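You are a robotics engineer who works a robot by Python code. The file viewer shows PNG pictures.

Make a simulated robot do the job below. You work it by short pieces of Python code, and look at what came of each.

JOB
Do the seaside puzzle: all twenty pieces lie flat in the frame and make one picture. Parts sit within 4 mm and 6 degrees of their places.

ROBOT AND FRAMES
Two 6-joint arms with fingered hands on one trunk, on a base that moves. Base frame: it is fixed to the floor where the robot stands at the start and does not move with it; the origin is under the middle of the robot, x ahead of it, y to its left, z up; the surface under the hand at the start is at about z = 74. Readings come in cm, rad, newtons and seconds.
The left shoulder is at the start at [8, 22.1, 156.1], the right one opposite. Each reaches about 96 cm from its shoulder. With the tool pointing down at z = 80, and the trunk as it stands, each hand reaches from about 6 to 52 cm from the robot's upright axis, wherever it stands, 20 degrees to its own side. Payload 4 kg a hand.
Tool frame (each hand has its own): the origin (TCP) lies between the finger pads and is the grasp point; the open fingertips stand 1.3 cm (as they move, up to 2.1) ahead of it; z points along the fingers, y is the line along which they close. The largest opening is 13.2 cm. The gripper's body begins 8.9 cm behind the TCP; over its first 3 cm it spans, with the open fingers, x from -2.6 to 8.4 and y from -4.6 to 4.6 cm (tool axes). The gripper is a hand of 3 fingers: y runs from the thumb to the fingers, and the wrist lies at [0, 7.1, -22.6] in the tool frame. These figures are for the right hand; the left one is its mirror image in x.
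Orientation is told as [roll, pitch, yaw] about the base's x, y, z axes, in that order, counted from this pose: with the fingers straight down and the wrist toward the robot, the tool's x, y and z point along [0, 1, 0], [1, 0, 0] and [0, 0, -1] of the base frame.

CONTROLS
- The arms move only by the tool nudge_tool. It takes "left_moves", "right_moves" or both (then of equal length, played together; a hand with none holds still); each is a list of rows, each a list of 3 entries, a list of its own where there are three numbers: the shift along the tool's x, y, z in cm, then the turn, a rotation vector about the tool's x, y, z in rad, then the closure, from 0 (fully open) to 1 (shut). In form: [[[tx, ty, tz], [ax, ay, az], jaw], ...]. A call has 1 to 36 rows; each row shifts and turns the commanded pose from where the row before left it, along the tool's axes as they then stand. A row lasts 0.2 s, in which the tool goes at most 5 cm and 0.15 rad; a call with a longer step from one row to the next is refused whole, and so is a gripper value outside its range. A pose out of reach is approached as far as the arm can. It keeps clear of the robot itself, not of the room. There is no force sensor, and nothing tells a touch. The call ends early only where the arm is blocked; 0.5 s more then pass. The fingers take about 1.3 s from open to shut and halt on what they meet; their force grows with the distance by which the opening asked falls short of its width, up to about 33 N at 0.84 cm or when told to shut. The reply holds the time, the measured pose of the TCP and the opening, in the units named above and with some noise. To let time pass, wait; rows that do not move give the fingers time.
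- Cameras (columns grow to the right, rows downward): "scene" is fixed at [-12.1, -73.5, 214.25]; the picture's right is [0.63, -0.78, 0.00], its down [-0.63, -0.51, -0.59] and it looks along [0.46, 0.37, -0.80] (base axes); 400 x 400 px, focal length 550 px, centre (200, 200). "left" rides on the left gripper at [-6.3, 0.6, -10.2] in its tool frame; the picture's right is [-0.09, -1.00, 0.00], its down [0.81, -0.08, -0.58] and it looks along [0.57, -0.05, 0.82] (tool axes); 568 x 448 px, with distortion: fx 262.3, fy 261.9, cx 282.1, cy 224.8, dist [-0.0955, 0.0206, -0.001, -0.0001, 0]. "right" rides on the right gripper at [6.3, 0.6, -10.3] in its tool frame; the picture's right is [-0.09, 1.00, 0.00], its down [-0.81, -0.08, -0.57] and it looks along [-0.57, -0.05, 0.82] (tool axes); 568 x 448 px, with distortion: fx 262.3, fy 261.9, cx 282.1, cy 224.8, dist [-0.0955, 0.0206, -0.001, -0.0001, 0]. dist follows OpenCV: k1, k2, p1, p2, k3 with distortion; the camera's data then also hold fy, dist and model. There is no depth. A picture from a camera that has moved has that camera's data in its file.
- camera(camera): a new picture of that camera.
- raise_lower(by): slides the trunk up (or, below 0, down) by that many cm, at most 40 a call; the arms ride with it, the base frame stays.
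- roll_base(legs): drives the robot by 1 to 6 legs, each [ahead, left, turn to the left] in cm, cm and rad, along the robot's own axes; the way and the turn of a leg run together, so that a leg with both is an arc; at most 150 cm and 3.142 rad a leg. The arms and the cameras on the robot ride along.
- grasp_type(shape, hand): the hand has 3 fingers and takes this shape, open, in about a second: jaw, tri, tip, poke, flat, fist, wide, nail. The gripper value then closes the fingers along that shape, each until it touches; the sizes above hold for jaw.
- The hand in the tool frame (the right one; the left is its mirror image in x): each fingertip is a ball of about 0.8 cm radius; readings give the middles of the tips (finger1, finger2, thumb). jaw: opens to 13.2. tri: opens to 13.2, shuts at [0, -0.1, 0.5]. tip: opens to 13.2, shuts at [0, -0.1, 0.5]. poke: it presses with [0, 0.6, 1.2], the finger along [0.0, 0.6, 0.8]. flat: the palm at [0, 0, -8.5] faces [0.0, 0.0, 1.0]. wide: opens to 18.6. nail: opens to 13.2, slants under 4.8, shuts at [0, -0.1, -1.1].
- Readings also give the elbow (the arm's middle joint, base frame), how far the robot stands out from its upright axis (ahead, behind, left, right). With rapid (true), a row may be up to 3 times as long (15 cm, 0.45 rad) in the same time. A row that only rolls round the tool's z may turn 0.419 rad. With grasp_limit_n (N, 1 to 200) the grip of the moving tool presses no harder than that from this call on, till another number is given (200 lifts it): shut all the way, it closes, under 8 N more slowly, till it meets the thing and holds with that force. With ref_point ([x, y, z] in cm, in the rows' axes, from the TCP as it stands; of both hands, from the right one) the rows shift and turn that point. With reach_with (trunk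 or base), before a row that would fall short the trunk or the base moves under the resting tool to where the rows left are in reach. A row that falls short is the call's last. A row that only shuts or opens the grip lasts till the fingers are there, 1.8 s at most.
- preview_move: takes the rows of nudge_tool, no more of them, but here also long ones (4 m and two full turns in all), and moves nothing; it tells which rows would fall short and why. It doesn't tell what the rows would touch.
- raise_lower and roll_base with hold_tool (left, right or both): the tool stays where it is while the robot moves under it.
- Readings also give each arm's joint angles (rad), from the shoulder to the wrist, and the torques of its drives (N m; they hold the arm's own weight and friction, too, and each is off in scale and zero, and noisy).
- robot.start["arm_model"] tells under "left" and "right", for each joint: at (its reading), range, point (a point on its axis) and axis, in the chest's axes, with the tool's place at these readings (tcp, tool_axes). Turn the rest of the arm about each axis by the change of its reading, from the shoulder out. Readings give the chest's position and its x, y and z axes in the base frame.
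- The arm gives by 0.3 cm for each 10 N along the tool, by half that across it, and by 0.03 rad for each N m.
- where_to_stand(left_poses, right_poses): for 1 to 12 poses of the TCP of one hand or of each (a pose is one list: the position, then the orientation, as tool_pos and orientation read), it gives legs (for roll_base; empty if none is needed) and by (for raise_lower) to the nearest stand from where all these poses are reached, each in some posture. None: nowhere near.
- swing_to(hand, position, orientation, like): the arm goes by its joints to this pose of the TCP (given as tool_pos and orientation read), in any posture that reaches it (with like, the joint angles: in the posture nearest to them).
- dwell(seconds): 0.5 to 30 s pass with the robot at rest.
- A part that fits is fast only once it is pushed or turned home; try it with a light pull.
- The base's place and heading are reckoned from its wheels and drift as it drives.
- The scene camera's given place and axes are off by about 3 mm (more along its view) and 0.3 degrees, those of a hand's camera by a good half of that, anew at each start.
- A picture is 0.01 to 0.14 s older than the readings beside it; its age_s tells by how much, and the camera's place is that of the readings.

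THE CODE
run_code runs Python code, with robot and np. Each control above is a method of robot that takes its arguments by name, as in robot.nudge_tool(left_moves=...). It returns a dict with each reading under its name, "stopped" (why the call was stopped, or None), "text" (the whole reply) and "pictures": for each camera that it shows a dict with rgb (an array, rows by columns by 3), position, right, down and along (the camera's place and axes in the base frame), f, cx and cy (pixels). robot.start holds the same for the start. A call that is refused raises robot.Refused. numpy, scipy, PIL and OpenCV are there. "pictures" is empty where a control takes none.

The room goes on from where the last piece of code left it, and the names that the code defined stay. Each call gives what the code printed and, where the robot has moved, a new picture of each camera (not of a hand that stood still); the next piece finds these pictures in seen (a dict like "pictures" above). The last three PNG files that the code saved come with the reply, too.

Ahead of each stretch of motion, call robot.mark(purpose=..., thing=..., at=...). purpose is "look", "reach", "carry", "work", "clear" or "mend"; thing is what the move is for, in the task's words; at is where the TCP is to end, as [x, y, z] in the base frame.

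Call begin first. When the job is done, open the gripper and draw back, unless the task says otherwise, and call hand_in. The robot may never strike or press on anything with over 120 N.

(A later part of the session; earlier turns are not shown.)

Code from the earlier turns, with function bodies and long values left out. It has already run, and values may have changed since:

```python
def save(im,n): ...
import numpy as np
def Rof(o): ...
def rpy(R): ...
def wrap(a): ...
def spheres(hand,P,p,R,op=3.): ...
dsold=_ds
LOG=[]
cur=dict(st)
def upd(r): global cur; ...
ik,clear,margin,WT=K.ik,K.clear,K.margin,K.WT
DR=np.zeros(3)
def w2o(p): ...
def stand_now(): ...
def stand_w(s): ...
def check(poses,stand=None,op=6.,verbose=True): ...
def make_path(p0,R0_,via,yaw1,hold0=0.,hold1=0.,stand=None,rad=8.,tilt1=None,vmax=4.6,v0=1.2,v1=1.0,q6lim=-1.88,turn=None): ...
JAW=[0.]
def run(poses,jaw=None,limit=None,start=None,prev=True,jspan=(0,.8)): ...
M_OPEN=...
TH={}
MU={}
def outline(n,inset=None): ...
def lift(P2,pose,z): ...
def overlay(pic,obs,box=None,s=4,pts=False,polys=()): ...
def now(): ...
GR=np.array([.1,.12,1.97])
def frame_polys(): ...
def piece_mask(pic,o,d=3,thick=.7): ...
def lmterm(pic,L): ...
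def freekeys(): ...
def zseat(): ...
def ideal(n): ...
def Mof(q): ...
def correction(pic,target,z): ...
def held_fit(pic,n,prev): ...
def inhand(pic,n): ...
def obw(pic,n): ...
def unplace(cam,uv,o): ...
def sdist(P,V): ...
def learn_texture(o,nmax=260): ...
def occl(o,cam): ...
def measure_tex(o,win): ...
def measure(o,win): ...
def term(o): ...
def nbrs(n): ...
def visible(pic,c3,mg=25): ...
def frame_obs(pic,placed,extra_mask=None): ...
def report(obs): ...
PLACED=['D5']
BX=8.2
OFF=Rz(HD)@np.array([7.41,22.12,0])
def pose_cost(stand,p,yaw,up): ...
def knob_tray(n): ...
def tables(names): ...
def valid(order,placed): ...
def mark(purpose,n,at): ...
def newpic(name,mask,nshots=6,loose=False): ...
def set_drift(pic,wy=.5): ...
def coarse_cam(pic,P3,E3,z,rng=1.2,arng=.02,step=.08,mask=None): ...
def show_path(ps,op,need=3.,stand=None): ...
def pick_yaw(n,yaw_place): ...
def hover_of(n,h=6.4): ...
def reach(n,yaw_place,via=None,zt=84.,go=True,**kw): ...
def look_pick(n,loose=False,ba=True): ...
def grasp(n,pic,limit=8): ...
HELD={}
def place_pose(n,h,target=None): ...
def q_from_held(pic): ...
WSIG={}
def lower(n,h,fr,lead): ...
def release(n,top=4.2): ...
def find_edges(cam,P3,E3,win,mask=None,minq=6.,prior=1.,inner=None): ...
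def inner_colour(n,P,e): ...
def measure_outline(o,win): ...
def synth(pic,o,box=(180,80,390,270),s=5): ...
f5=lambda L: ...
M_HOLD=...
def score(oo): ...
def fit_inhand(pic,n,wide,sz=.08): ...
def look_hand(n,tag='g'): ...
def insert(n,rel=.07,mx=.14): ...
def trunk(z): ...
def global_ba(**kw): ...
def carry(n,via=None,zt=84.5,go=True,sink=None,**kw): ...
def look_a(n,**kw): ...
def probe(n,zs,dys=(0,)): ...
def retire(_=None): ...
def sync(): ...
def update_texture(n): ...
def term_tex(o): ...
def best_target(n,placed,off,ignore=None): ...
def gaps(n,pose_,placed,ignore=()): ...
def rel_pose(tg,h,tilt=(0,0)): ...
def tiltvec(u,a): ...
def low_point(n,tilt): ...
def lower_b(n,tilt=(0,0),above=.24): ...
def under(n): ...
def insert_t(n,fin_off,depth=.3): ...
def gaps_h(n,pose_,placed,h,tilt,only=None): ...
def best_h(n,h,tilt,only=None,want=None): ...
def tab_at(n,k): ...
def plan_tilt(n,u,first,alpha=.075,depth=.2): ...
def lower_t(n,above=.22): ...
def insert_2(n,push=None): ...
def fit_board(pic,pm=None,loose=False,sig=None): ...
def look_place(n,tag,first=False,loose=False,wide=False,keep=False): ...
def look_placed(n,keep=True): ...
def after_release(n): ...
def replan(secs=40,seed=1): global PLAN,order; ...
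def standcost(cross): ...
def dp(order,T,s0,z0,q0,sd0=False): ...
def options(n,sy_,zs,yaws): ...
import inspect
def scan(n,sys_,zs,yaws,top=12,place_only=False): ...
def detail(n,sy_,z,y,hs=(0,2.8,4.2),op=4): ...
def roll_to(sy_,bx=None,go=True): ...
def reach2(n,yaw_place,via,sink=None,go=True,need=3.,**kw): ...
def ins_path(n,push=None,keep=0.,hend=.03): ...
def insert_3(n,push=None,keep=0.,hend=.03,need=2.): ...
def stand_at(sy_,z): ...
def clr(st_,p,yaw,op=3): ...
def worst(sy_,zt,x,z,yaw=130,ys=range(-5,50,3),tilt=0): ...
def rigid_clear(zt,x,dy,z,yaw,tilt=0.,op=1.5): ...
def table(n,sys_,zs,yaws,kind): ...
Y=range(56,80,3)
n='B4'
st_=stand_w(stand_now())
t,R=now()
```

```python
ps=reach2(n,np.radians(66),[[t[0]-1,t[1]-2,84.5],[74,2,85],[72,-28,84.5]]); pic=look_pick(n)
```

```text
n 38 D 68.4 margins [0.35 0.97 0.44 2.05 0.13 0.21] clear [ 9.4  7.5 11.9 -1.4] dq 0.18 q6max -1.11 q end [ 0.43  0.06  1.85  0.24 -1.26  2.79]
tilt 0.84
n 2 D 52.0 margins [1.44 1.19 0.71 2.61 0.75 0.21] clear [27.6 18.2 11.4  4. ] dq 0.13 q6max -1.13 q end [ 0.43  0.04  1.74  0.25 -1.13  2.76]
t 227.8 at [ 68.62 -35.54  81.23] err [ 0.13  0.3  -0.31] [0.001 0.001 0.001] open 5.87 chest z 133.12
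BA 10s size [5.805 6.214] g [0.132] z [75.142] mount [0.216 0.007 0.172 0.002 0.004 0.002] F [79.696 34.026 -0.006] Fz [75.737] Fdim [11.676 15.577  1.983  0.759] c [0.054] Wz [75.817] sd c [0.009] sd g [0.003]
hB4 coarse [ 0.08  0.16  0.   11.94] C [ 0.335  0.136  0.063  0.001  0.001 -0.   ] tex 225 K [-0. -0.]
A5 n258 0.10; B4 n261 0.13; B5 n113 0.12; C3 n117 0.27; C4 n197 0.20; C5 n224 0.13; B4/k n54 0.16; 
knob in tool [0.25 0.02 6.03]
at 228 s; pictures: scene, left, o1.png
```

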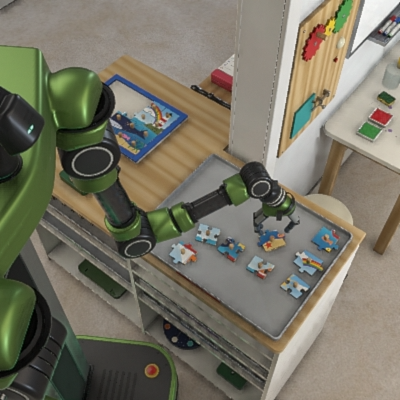

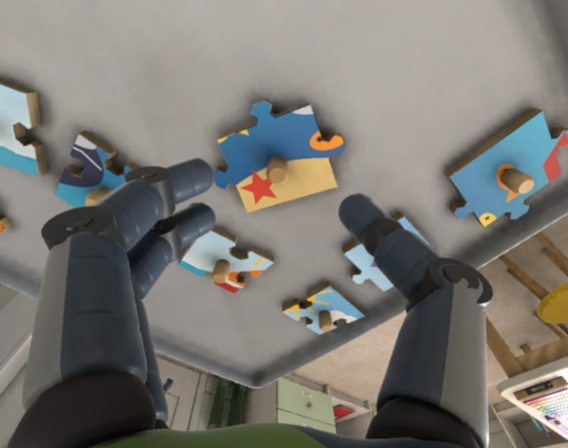

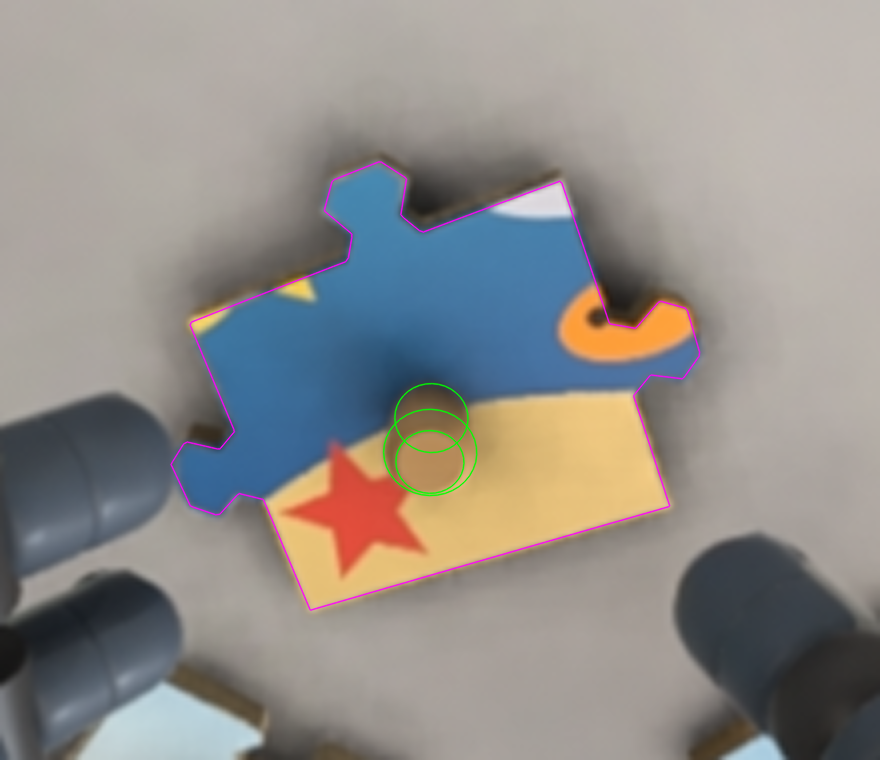

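```python
from PIL import Image
P0=robot.start['pictures']; print({k:(np.round(v['position'],0),np.round(v['along'],2)) for k,v in P0.items()})
Image.fromarray(np.array(P0['left']['rgb'],np.uint8)).resize((1136,896)).save('s1.png')
Image.fromarray(np.array(P0['scene']['rgb'],np.uint8)).resize((1000,1000)).save('s2.png')
print({k:v for k,v in cur.items() if 'stand' in k or 'robot' in k or 'right_tool' in k})
import os; print(sorted(os.listdir('.')))
```

```text
{'scene': (array([-12., -74., 214.]), array([ 0.46,  0.37, -0.8 ])), 'right': (array([ 64., -24., 109.]), array([-0.06, -0.57, -0.82])), 'left': (array([ 68.,  16., 112.]), array([ 0.34,  0.57, -0.74]))}
{'right_tool_pos': [8.47, -59.85, 69.27], 'robot x, y, heading': [7.83, -14.04, -1.008], 'stands out': [57.9, 29.0, 48.8, 29.9]}
['.link', '.mark', '.new', '.shown', '__pycache__', 'kin.py', 'l.png', 'l2.png', 'now.json', 'o1.png', 'o2.png', 'o3.png', 'pics', 'pipe.py', 'printed.txt', 'r.png', 's.png', 's1.png', 's2.png', 'vis.py', 'vis2.py', 'vis3.py', 'vis4.py', 'vis5.py', 'vis6.py']
at 228 s; pictures: s1.png, s2.png
```

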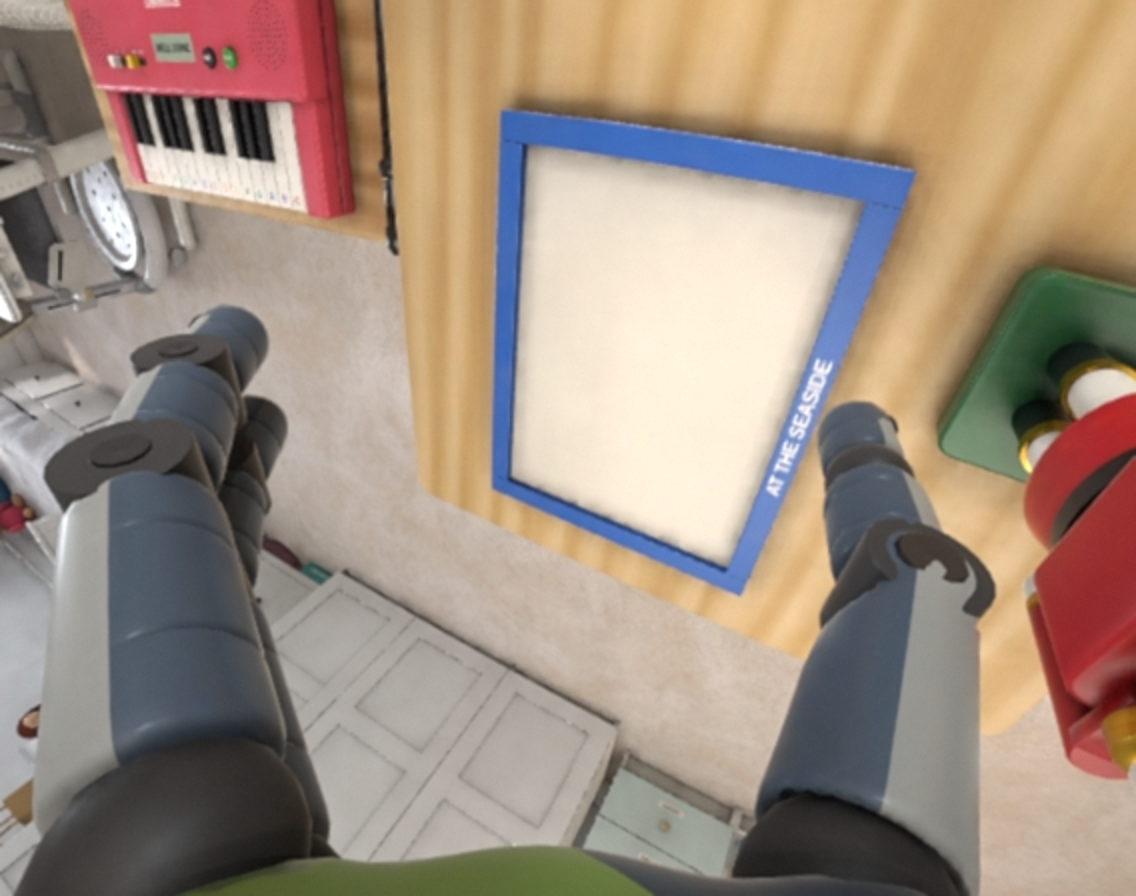

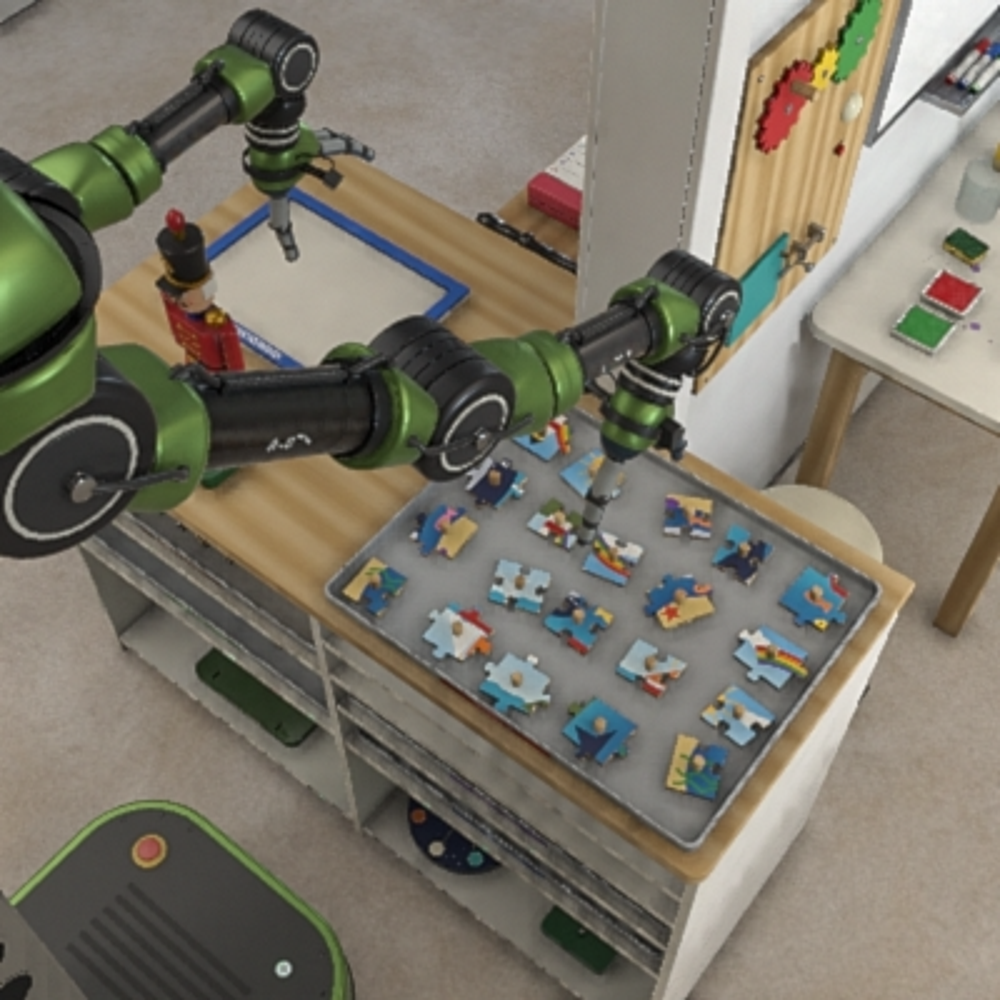

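```python
grasp(n,pic)
def stand_o(sy_,z):
    """stand in odometry coordinates whose shoulder has world y = sy_"""
    s=stand_now(); b=w2o([BX,sy_-OFF[1],0]); return np.array([b[0],b[1],s[2],z])
def roll_check(p,R,s0,s1,op=1.5,N=25):
    cl=[]
    for u in np.linspace(0,1,N):
        s=s0*(1-u)+s1*u; c=check([(p+np.r_[(s-s0)[:2],0],R)],s,op=op,verbose=False); cl.append(c['cl'])
    return np.min(cl,0)
def hi_point(st_,dy,x=67.,z=113.5):
    sw=stand_w(st_); return w2o([x+sw[0]-BX,sw[1]+OFF[1]+dy,z])
def plan_up(t,R,st_,dy,yaw_mid,via=(),op=1.5,x=67.,z=113.5,**kw):
    P=hi_point(st_,dy,x,z); ps=make_path(t,R,list(via)+[P],np.radians(yaw_mid),stand=st_,**kw); print('UP  tilt %.2f'%make_path.tilt,end=' '); c=check(ps,st_,op=op); return ps,c
def plan_down(t,R,st_,goal,yaw,via=(),op=1.5,**kw):
    ps=make_path(t,R,list(via)+[goal],yaw,stand=st_,**kw); print('DOWN tilt %.2f'%make_path.tilt,end=' '); c=check(ps,st_,op=op); return ps,c
t,R=now(); s0=stand_now(); dz=154.5-s0[3]; s0[3]+=dz; t=t+[0,0,dz]; s1=stand_o(35,154.5); print(s0,s1,np.degrees(rpy(R)))
h,Rh=place_pose(n,2.8); print(h,np.degrees(rpy(Rh)))
for dy,ym in ((-8,120),(0,120),(0,110),(5,120)):
    ps,c=plan_up(t,R,s0,dy,ym); p,Rm=ps[-1]; print(' roll',roll_check(p,Rm,s0,s1).round(1)); p1=p+np.r_[(s1-s0)[:2],0]
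    ps2,c2=plan_down(p1,Rm,s1,h,rpy(Rh)[2],via=[[h[0]-.5,h[1],100.]],hold1=1.)
```

```text
n 5 D 52.1 margins [1.42 1.2  0.75 2.61 0.78 0.23] clear [27.8 18.  11.3  4.1] dq 0.03 q6max -1.13 q end [ 0.44  0.05  1.74  0.25 -1.13  2.75]
t 231.6 grip 0.52 [[-1.24, 1.01, 0.41], [1.24, 0.61, 0.42], [-0.07, -0.81, 0.21]] torques 7.48 7.74
  held fits [(197, -0.38), (193, -0.37), (191, -0.33), (178, -0.24), (174, -0.2), (87, -0.22)]
B4 n144 0.18; B4/t n122 0.10; B4/k n33 0.61; 
inhand [ 0.01   0.388  2.295  0.008 -0.013 -1.153]
[  8.09       -14.1         -1.00981192 154.5       ] [  7.94423509  29.44681323  -1.00981192 154.5       ] [ -0.0777688   -0.01470163 126.72600069]
[70.57970934 39.58318541 80.9963183 ] [ 0.48865397  0.7052198  65.65865583]
UP  tilt 0.00 n 8 D 50.8 margins [0.92 1.12 0.3  2.28 0.22 0.27] clear [29.8 15.1 32.8  3.2] dq 0.12 q6max -1.18 q end [ 0.95  0.    2.26  0.58 -1.79  2.42]
 roll [ 5.  15.5 33.   4. ]
DOWN tilt 0.04 n 11 D 67.5 margins [0.58 1.14 0.33 2.12 0.14 0.64] clear [ 6.7 29.9 20.6  3.7] dq 0.22 q6max -1.67 q end [ 1.26  0.27  0.93  0.53 -1.67  0.82]
UP  tilt 0.02 n 10 D 51.0 margins [0.67 1.09 0.32 2.17 0.11 0.27] clear [27.1 14.9 32.8  2.5] dq 0.11 q6max -1.17 q end [ 1.19  0.01  2.25  0.7  -1.9   2.27]
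 roll [ 4.8 15.5 33.   4.3]
DOWN tilt 0.03 n 10 D 67.5 margins [0.57 1.14 0.35 2.12 0.13 0.82] clear [ 6.7 35.9 20.6  3.8] dq 0.20 q6max -1.67 q end [ 1.26  0.27  0.93  0.53 -1.67  0.82]
UP  tilt 0.13 n 10 D 51.0 margins [0.67 1.09 0.3  2.09 0.01 0.27] clear [26.6 14.6 32.8  2.2] dq 0.12 q6max -1.18 q end [ 1.2   0.04  2.21  0.77 -1.99  2.15]
 roll [ 4.2 14.9 33.   4.8]
DOWN tilt 0.16 n 10 D 67.5 margins [0.57 1.1  0.34 2.09 0.09 0.98] clear [ 6.7 36.3 20.6  2.3] dq 0.23 q6max -1.67 q end [ 1.26  0.27  0.93  0.53 -1.67  0.82]
UP  tilt 0.10 n 11 D 51.0 margins [0.53 1.08 0.3  2.11 0.04 0.27] clear [24.5 14.8 32.8  2.1] dq 0.12 q6max -1.17 q end [ 1.34  0.04  2.21  0.75 -1.97  2.18]
 roll [ 4.5 15.5 33.   4.9]
DOWN tilt 0.12 n 10 D 67.5 margins [0.52 1.12 0.35 2.11 0.11 0.94] clear [ 6.7 36.7 20.6  2.9] dq 0.19 q6max -1.67 q end [ 1.26  0.27  0.93  0.53 -1.67  0.82]
at 232 s; pictures: scene, left, o1.png
```

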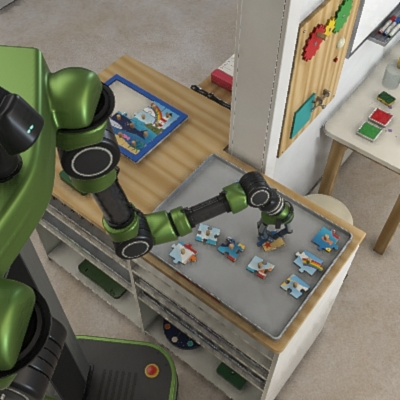

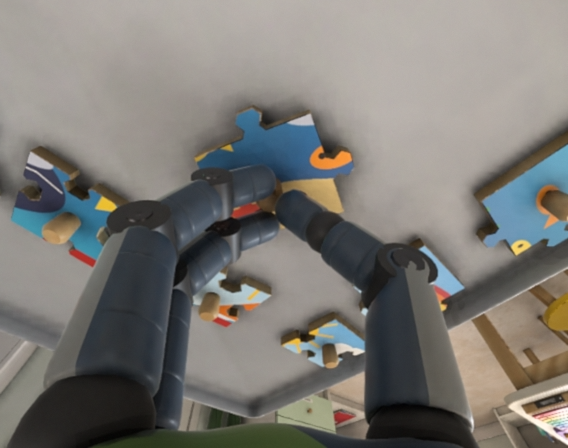

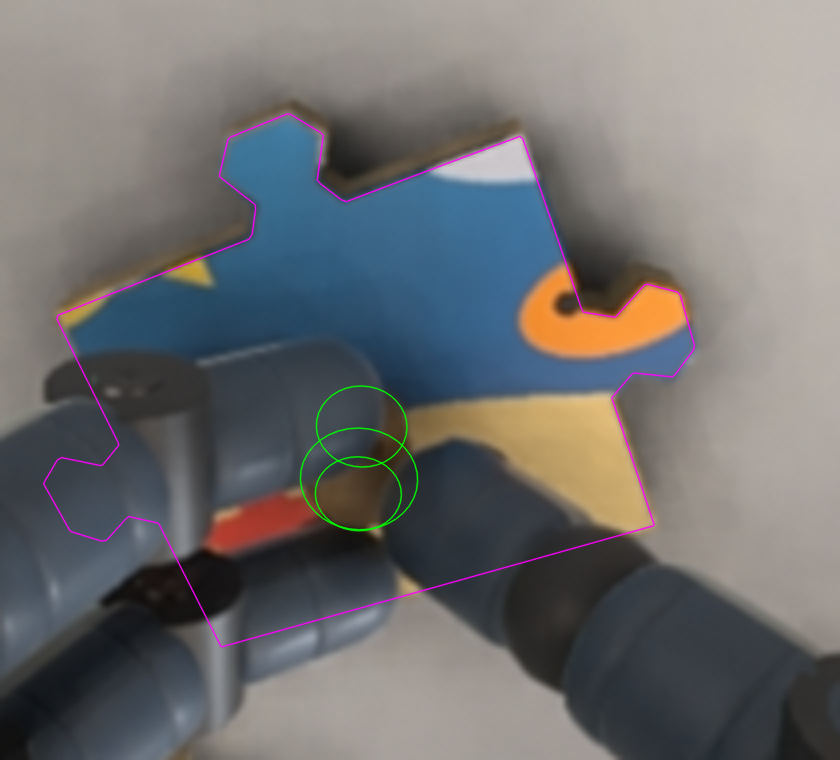

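```python
print(cur['left_tool_pos'],[now()[0].round(2) for _ in range(4)],knob_tray(n).round(2),cur['chest position'])
for r in LOG[-4:]: print(r['t'],r['left_tool_pos'],r['left_opening'],r['chest position'])
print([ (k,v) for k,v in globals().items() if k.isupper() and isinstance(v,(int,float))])
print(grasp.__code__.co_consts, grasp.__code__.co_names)
p=robot.camera(camera='left')['pictures']['left']; Image.fromarray(np.array(p['rgb'],np.uint8)[140:280,190:350]).resize((1120,980),Image.BICUBIC).save('o3.png')
```

```text
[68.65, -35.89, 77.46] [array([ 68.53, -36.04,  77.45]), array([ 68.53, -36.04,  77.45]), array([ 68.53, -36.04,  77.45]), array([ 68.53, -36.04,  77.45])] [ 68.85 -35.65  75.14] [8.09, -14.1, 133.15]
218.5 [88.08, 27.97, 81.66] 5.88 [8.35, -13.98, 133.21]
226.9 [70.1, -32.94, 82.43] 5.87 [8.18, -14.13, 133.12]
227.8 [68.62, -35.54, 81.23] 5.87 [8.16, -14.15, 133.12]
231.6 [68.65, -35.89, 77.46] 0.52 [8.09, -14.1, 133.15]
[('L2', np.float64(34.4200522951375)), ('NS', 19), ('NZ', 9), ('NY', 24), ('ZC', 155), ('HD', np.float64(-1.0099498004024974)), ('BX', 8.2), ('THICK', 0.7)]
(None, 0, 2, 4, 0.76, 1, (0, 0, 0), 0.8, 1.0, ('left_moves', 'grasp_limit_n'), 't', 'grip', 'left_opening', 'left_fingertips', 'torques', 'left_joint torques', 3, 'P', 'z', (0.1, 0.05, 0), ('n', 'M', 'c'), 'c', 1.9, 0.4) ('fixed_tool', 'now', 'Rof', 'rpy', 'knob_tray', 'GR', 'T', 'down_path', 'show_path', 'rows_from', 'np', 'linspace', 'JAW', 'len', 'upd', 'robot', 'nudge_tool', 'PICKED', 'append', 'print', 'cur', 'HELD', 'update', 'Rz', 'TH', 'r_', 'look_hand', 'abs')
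at 232 s; pictures: o3.png
```

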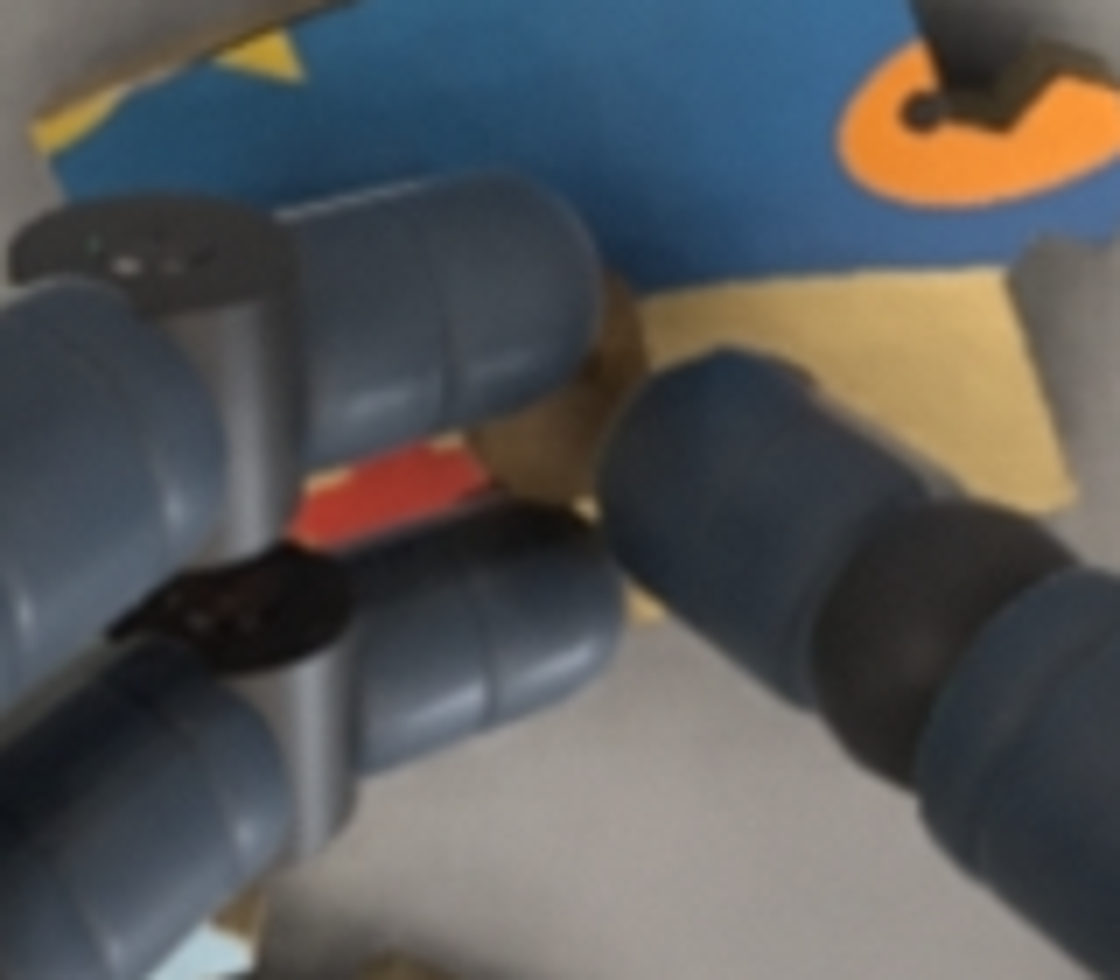

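```python
print(GR,JAW)
t,R=now(); mark('mend',n,t-[0,0,.45])
rows=[[[0,0,0],[0,0,0],.88],[[0,0,0],[0,0,0],.8],[[-.04,.05,.2],[0,0,0],.8],[[-.04,.05,.25],[0,0,0],.8],[[0,0,0],[0,0,0],.8],[[0,0,0],[0,0,0],1.]]
upd(robot.nudge_tool(left_moves=rows,grasp_limit_n=8)); JAW[0]=1.
print(cur['t'],cur['left_tool_pos'],cur['left_opening'],cur['left_fingertips'],cur['left_joint torques'])
HELD['c']=HELD['c']+np.array([.08,-.03,-.45]); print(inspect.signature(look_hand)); look_hand(n)
```

```text
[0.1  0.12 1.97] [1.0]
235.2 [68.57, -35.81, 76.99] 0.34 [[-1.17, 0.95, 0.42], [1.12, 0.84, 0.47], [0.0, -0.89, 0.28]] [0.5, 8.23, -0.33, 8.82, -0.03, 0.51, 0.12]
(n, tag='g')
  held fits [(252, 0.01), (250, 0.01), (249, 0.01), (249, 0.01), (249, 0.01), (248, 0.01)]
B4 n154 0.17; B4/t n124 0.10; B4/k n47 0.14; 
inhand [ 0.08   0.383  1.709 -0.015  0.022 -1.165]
at 235 s; pictures: scene, left, o1.png
```

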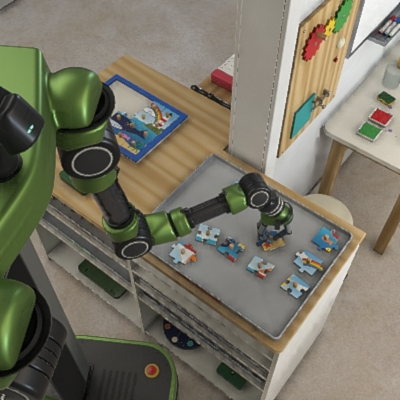

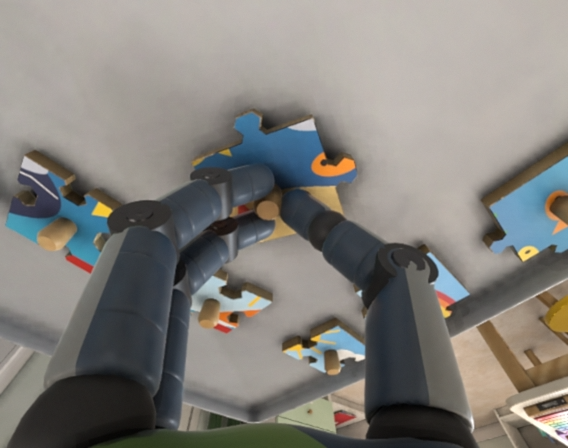

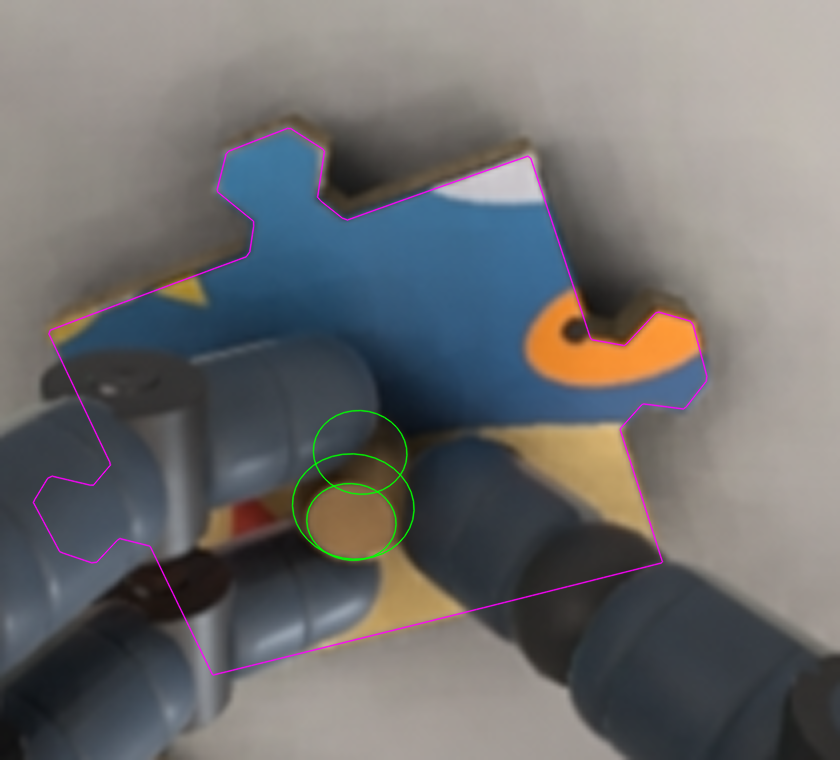

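```python
GR[2]=1.88
for zt in (154.5,156):
  for dy in (-12,-6):
    for z in (112,114,116,118):
        print(zt,dy,z,'  '.join('x%.1f %4.1f/%4.2f'%(x,*rigid_clear(zt,x,dy,z,125)[:2]) for x in (63,64.5,66,67.5)))
```

```text
154.5 -12 112 x63.0  4.2/0.22  x64.5  5.3/0.26  x66.0  5.6/0.30  x67.5  4.8/0.34
154.5 -12 114 x63.0  5.7/0.19  x64.5  6.6/0.23  x66.0  5.7/0.27  x67.5  4.8/0.29
154.5 -12 116 x63.0  6.8/0.16  x64.5  6.4/0.20  x66.0  5.5/0.23  x67.5  4.6/0.23
154.5 -12 118 x63.0  6.9/0.13  x64.5  5.9/0.16  x66.0  5.0/0.16  x67.5  4.2/0.17
154.5 -6 112 x63.0  4.2/0.21  x64.5  5.3/0.24  x66.0  5.8/0.27  x67.5  5.0/0.27
154.5 -6 114 x63.0  5.7/0.17  x64.5  6.7/0.21  x66.0  5.9/0.21  x67.5  5.0/0.22
154.5 -6 116 x63.0  6.8/0.14  x64.5  6.6/0.15  x66.0  5.7/0.16  x67.5  4.8/0.16
154.5 -6 118 x63.0  7.2/0.09  x64.5  6.1/0.09  x66.0  5.2/0.10  x67.5  4.3/0.11
156 -12 112 x63.0  4.2/0.25  x64.5  5.3/0.29  x66.0  6.5/0.33  x67.5  5.8/0.37
156 -12 114 x63.0  5.7/0.21  x64.5  6.7/0.25  x66.0  6.9/0.29  x67.5  6.0/0.33
156 -12 116 x63.0  6.8/0.18  x64.5  7.6/0.22  x66.0  6.7/0.26  x67.5  5.9/0.27
156 -12 118 x63.0  8.2/0.15  x64.5  7.3/0.19  x66.0  6.4/0.21  x67.5  5.5/0.21
156 -6 112 x63.0  4.2/0.23  x64.5  5.3/0.27  x66.0  6.5/0.31  x67.5  6.0/0.31
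156 -6 114 x63.0  5.7/0.20  x64.5  6.7/0.24  x66.0  7.0/0.25  x67.5  6.2/0.26
156 -6 116 x63.0  6.8/0.16  x64.5  7.9/0.20  x66.0  6.9/0.20  x67.5  6.1/0.20
156 -6 118 x63.0  8.2/0.13  x64.5  7.6/0.14  x66.0  6.6/0.14  x67.5  5.7/0.15
at 235 s; pictures: none, as the robot has not moved
```

```python
h,Rh=place_pose(n,2.8); s1=stand_o(35.5,155)
check([place_pose(n,q) for q in (3,0)],s1,op=1.5)
mark('carry',n,h-[0,0,2.8]); trunk(155)
t,R=now(); s0=stand_now(); s1[3]=s0[3]
ps,c=plan_up(t,R,s0,-10,124,x=65.5,z=115.); p,Rm=ps[-1]; rc=roll_check(p,Rm,s0,s1); print(' roll',rc.round(1))
assert c['cl'][0]>5 and rc[0]>5
run(ps,start=(t,R))
```

```text
n 2 D 69.9 margins [0.62 1.41 0.67 2.33 0.39 2.18] clear [ 6.8 36.6 17.3  9.1] dq 0.22 q6max -1.50 q end [ 1.25  0.33  0.71  0.53 -1.5   0.75]
trunk 154.58 tcp [68.77, -35.75, 98.65]
UP  tilt 0.00 n 8 D 50.9 margins [0.99 1.11 0.23 2.35 0.23 0.27] clear [30.4 16.1 32.9  3. ] dq 0.12 q6max -1.18 q end [ 0.87 -0.02  2.33  0.51 -1.78  2.55]
 roll [ 6.  17.2 33.1  3.6]
t 240.6 at [ 65.18 -18.58 115.06] err [-0.23  0.19  0.06] [-0.003 -0.001 -0.002] open 0.34 chest z 154.62
at 241 s; pictures: scene, right, left
```

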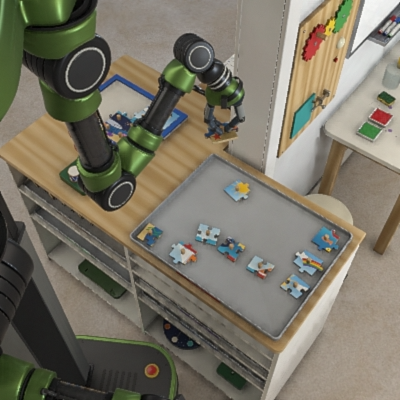

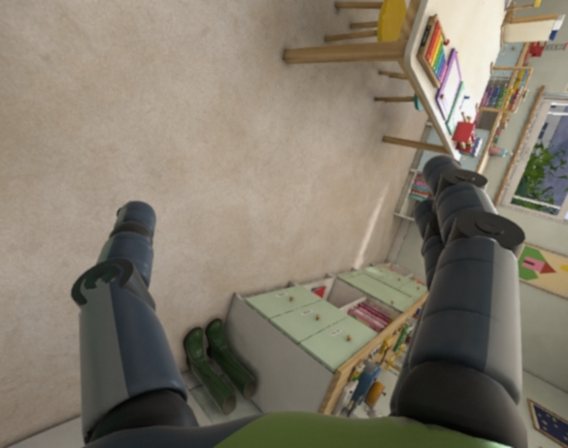

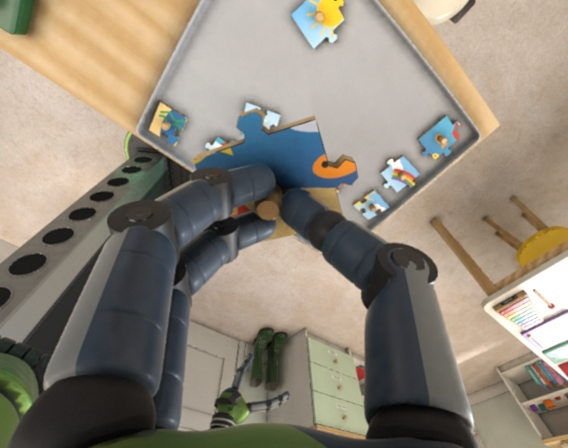

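```python
import cv2
def proj_raw(p,X):
    X=np.asarray(X,float)-np.array(p['position']); c=np.stack([X@np.array(p['right']),X@np.array(p['down']),X@np.array(p['along'])],-1)
    x,y=c[...,0]/c[...,2],c[...,1]/c[...,2]; r2=x*x+y*y; d=p.get('dist',[0]*5); k=1+d[0]*r2+d[1]*r2*r2
    uv=np.stack([p['f']*x*k+p['cx'],p['f']*y*k+p['cy']],-1); uv[(c[...,2]<=0)|(r2>3)]=-1e3; return uv,c[...,2]
def floor_map(p):
    xs,ys=np.meshgrid(np.arange(120,-80,-.5),np.arange(140,-80,-.5),indexing='ij'); uv,_=proj_raw(p,np.stack([xs,ys,0*xs],-1))
    im=cv2.remap(np.array(p['rgb'],np.uint8),uv[...,0].astype(np.float32),uv[...,1].astype(np.float32),cv2.INTER_LINEAR)
    for by in (-14,40): cv2.circle(im,(int((140-by)*2),int((120-8)*2)),72,(255,0,0),1)
    return im
Image.fromarray(np.hstack([floor_map(seen['left']),floor_map(P0['left']),floor_map(seen['scene'])])).save('o1.png')
t,R=now(); r=ik('left',stand_now(),t,R); C,rr=spheres('left',r[1],t,R,1.5); print([k for k in cur if 'elbow' in k],cur.get('left_elbow')); 
im=cv2.resize(np.array(seen['scene']['rgb'],np.uint8),(1200,1200),interpolation=cv2.INTER_CUBIC); uv,zz=proj_raw(seen['scene'],C)
for (u,v),z_,q in zip(uv,zz,rr): cv2.circle(im,(int(u*3),int(v*3)),int(q*550/z_*3),(255,0,255),1)
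Image.fromarray(im[:750,:900]).save('o2.png')
C2=C.copy(); C2[:,1]=26.3; d=dsold(C2)-rr; print([(C[i].round(1),rr[i],d[i].round(1)) for i in np.argsort(d)[:4]])
```

```text
['left_elbow', 'right_elbow'] [33.64, -9.36, 117.46]
[(array([ 43.2, -10.3, 120.8]), np.float64(4.6909090909090905), np.float64(6.4)), (array([ 45.2, -10.6, 122.7]), np.float64(4.636363636363637), np.float64(6.5)), (array([ 41.2, -10.1, 119. ]), np.float64(4.745454545454545), np.float64(6.8)), (array([ 47.2, -10.9, 124.6]), np.float64(4.581818181818182), np.float64(7.2))]
at 241 s; pictures: o1.png, o2.png
```

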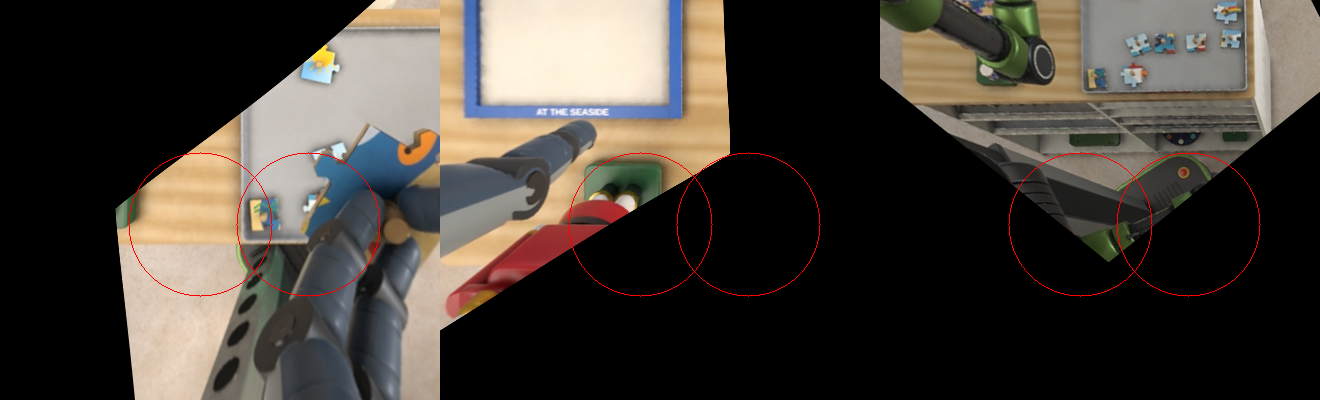

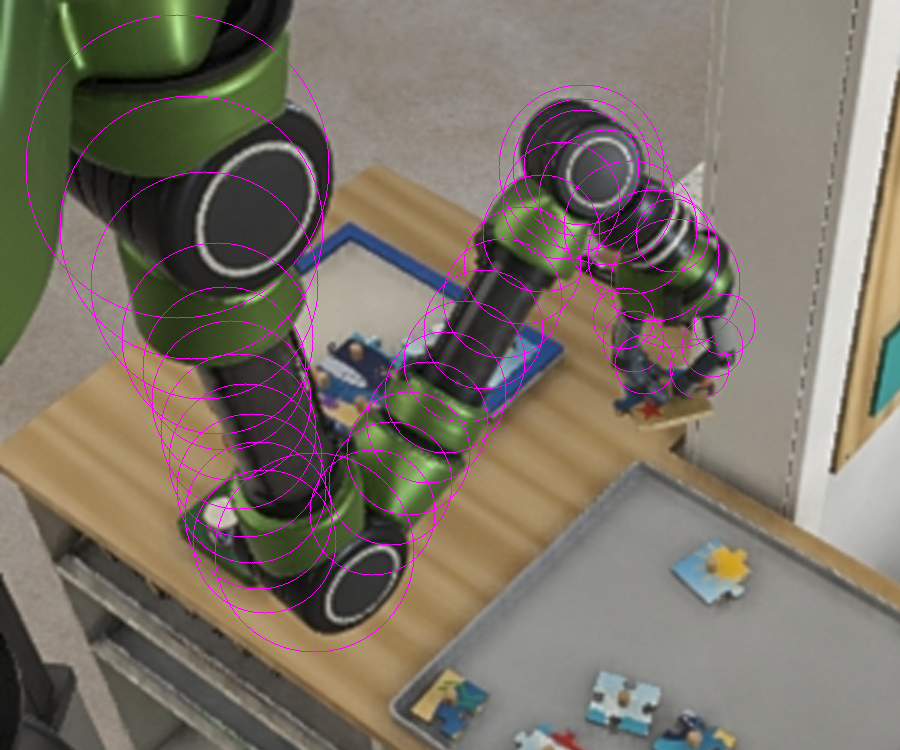

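```python
roll_to(35.5)
t,R=now(); s1=stand_now(); h,Rh=place_pose(n,3.3)
ps,c=plan_down(t,R,s1,h,rpy(Rh)[2],via=[[t[0]+.5,h[1]-4,113.],[h[0]-.5,h[1],98.]],hold1=1.)
print([check([q],op=1.5,verbose=False)['cl'][0].round(1) for q in ps])
```

```text
roll dx -0.1 dy 44.1 leg -37.34 23.46 heading -1.0085 want -1.0099498004024974
t 243.8 base [7.72, 29.96, -1.004] stand [  8.2    29.76   -1.003 154.69 ] tcp [65.15, 25.67, 115.0]
DOWN tilt 0.08 n 12 D 67.5 margins [0.59 1.09 0.23 2.1  0.13 0.52] clear [ 6.9 30.5 20.5  2. ] dq 0.22 q6max -1.66 q end [ 1.25  0.26  0.93  0.54 -1.66  0.83]
[np.float64(8.3), np.float64(8.7), np.float64(9.4), np.float64(10.0), np.float64(9.7), np.float64(9.1), np.float64(8.6), np.float64(7.9), np.float64(7.4), np.float64(7.1), np.float64(6.9), np.float64(6.9)]
at 244 s; pictures: scene, right, left
```

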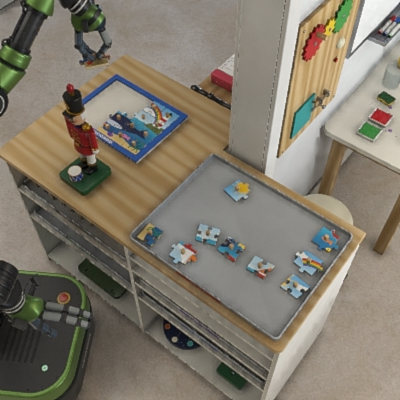

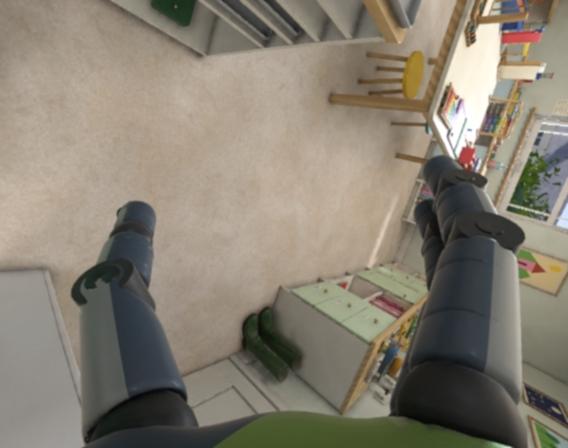

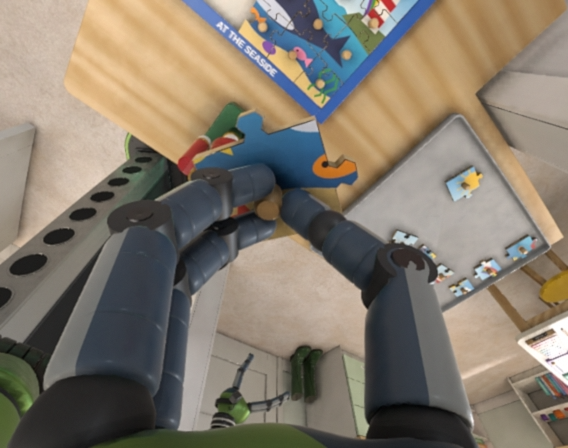

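```python
def ray(p,u,v):
    x,y=(u-p['cx'])/p['f'],(v-p['cy'])/p['f']; d=p.get('dist',[0]*5); a,b=x,y
    for _ in range(20): r2=a*a+b*b; k=1+d[0]*r2+d[1]*r2*r2; a,b=x/k,y/k
    w=a*np.array(p['right'])+b*np.array(p['down'])+np.array(p['along']); return np.array(p['position']),w/np.linalg.norm(w)
for cam,pts in (('right',[(48,270),(0,270),(80,440)]),('left',[(33,125),(0,132),(20,240),(225,270),(215,400)])):
    for u,v in pts:
        o,w=ray(seen[cam],u,v); print(cam,(u,v),[ (o+w*(z-o[2])/w[2]).round(0) for z in (0,30,50,75)])
```

```text
right (48, 270) [array([-41., -20.,   0.]), array([-25., -16.,  30.]), array([-15., -14.,  50.]), array([ -2., -10.,  75.])]
right (0, 270) [array([-40.,  -9.,   0.]), array([-25.,  -8.,  30.]), array([-14.,  -8.,  50.]), array([-2., -7., 75.])]
right (80, 440) [array([-130.,  -36.,    0.]), array([-87., -27.,  30.]), array([-59., -21.,  50.]), array([-23., -14.,  75.])]
left (33, 125) [array([-29., 106.,  -0.]), array([-5., 88., 30.]), array([11., 76., 50.]), array([30., 60., 75.])]
left (0, 132) [array([-44., 120.,   0.]), array([-16.,  98.,  30.]), array([ 2., 84., 50.]), array([24., 66., 75.])]
left (20, 240) [array([-117.,  100.,    0.]), array([-72.,  83.,  30.]), array([-42.,  72.,  50.]), array([-5., 58., 75.])]
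left (225, 270) [array([-50., -21.,   0.]), array([-21.,  -9.,  30.]), array([-2., -1., 50.]), array([22.,  9., 75.])]
left (215, 400) [array([-248., -129.,    0.]), array([-172.,  -91.,   30.]), array([-121.,  -66.,   50.]), array([-58., -34.,  75.])]
at 244 s; pictures: none, as the robot has not moved
```

```python
def drift_look(tag,held=True):
    W0={m:TH['W'+m].copy() for m in PLACED}; S0=dict(WSIG); d0=DR.copy()
    pic=newpic(tag,M_HOLD if held else M_OPEN,4,True); pm=None
    if held: oo=fit_inhand(pic,HELD['n'],True,.12); pm=piece_mask(pic,oo[0],3)
    obs,sd,c0=fit_board(pic,pm,True); report(obs[:4]); print('coarse',c0,'C',TH['C'+pic].round(3),'sd',sd['C'+pic][[0,1,2,5]].round(3),'DR',d0.round(3),'->',DR.round(3))
    polys=frame_polys()[:2]+[(lift(outline(m)[0],TH['W'+m],TH['Wz'][0]),(255,255,0)) for m in PLACED if visible(pic,np.r_[TH['W'+m][:2],TH['Wz']],0)]
    save(overlay(pic,[],(60,0,520,330),2.5,polys=polys),'o2.png')
    for m in PLACED: TH['W'+m][:]=W0[m]; MU['W'+m]=W0[m].copy()
    WSIG.clear(); WSIG.update(S0); return pic
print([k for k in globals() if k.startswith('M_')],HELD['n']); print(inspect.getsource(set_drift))
pic=drift_look('tB4')
```

```text
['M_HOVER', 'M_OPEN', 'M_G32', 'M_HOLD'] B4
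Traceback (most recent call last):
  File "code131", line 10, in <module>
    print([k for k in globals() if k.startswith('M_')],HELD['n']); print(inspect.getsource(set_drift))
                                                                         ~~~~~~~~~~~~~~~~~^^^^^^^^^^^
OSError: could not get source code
at 244 s; pictures: none, as the robot has not moved
```

```python
pic=drift_look('tB4')
```

```text
held fits [(217, 0.02), (217, 0.02), (216, 0.02), (216, 0.02), (216, 0.02), (215, 0.02)]
frame n203 0.14; D5/t n220 0.18; D5/k n54 0.84; 
coarse [ 0.    -0.48  -0.005  9.398] C [ 0.195  0.713  0.046 -0.    -0.001  0.005] sd [0.096 0.106 0.056 0.001] DR [0.292 0.053 0.001] -> [0.275 0.51  0.003]
at 244 s; pictures: o2.png
```

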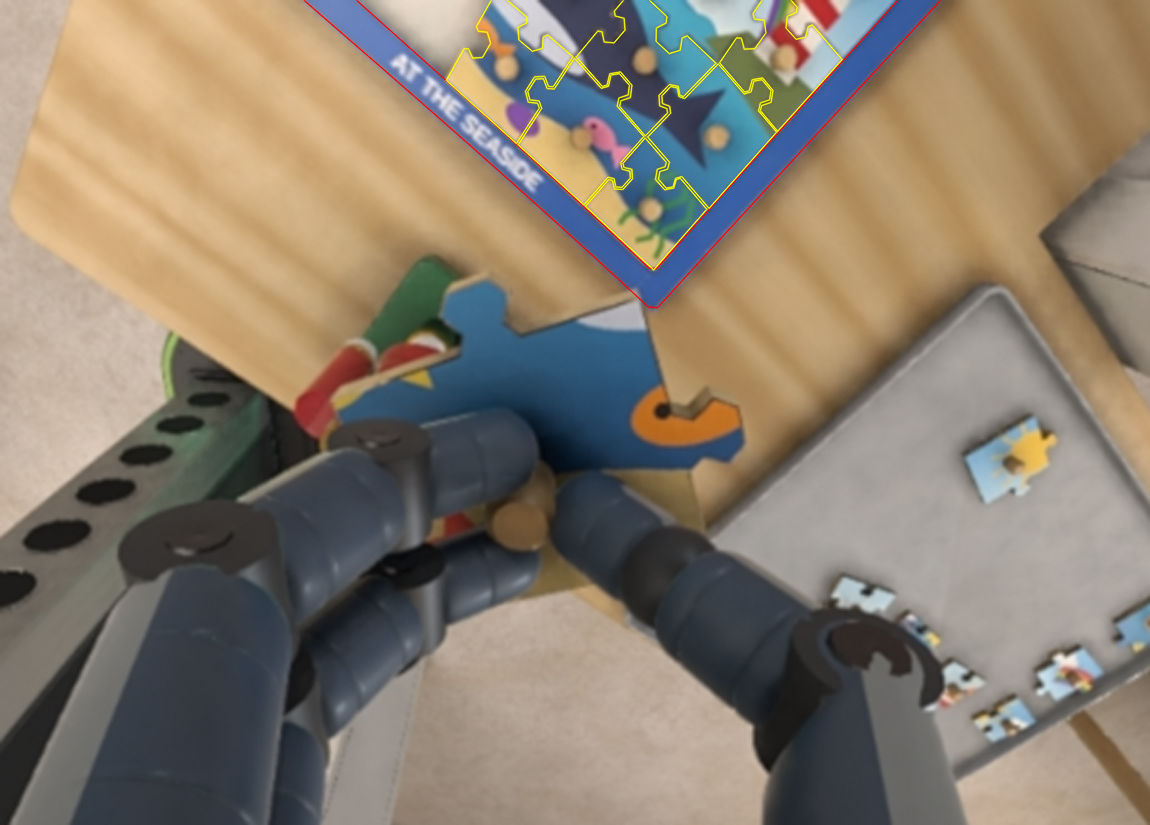

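```python
t,R=now(); s1=stand_now(); h,Rh=place_pose(n,2.8)
ps,c=plan_down(t,R,s1,h,rpy(Rh)[2],via=[[t[0]+1,h[1]-4,113.],[h[0]-.5,h[1],98.]],hold1=1.); assert c['cl'][0]>5
run(ps,start=(t,R)); pic=look_a(n,loose=True)
```

```text
DOWN tilt 0.06 n 12 D 67.8 margins [0.61 1.1  0.23 2.11 0.14 0.52] clear [ 7.2 30.9 19.9  2.6] dq 0.21 q6max -1.62 q end [ 1.24  0.26  0.91  0.55 -1.62  0.85]
t 246.9 at [70.57 38.78 80.33] err [-0.11 -0.15 -0.04] [ 0.001  0.006 -0.006] open 0.32 chest z 154.63
  held fits [(196, 0.06), (196, 0.06), (184, 0.06), (174, 0.07), (56, -0.07), (50, 0.1)]
B4 n147 0.32; B4/t n103 0.14; B4/k n51 0.22; frame n177 0.06; A3 n21 0.34; A3/t n127 0.13; A3/k n55 0.17; 
aB4 coarse [-0.08   0.08   0.005 10.339] C [ 0.238  0.578  0.075 -0.002 -0.001  0.006] sd [0.013 0.018 0.011 0.001] inhand [ 0.069  0.42   1.623 -0.047  0.006 -1.286]
  off target [-0.027 -0.347 -0.093] height 2.94 tilt [-0.046  0.014] target-ideal [-0.044  0.056 -0.004] gaps now [None, -0.355, -0.266, None] at target [None, 0.085, 0.075, None]
at 247 s; pictures: scene, left, o2.png
```

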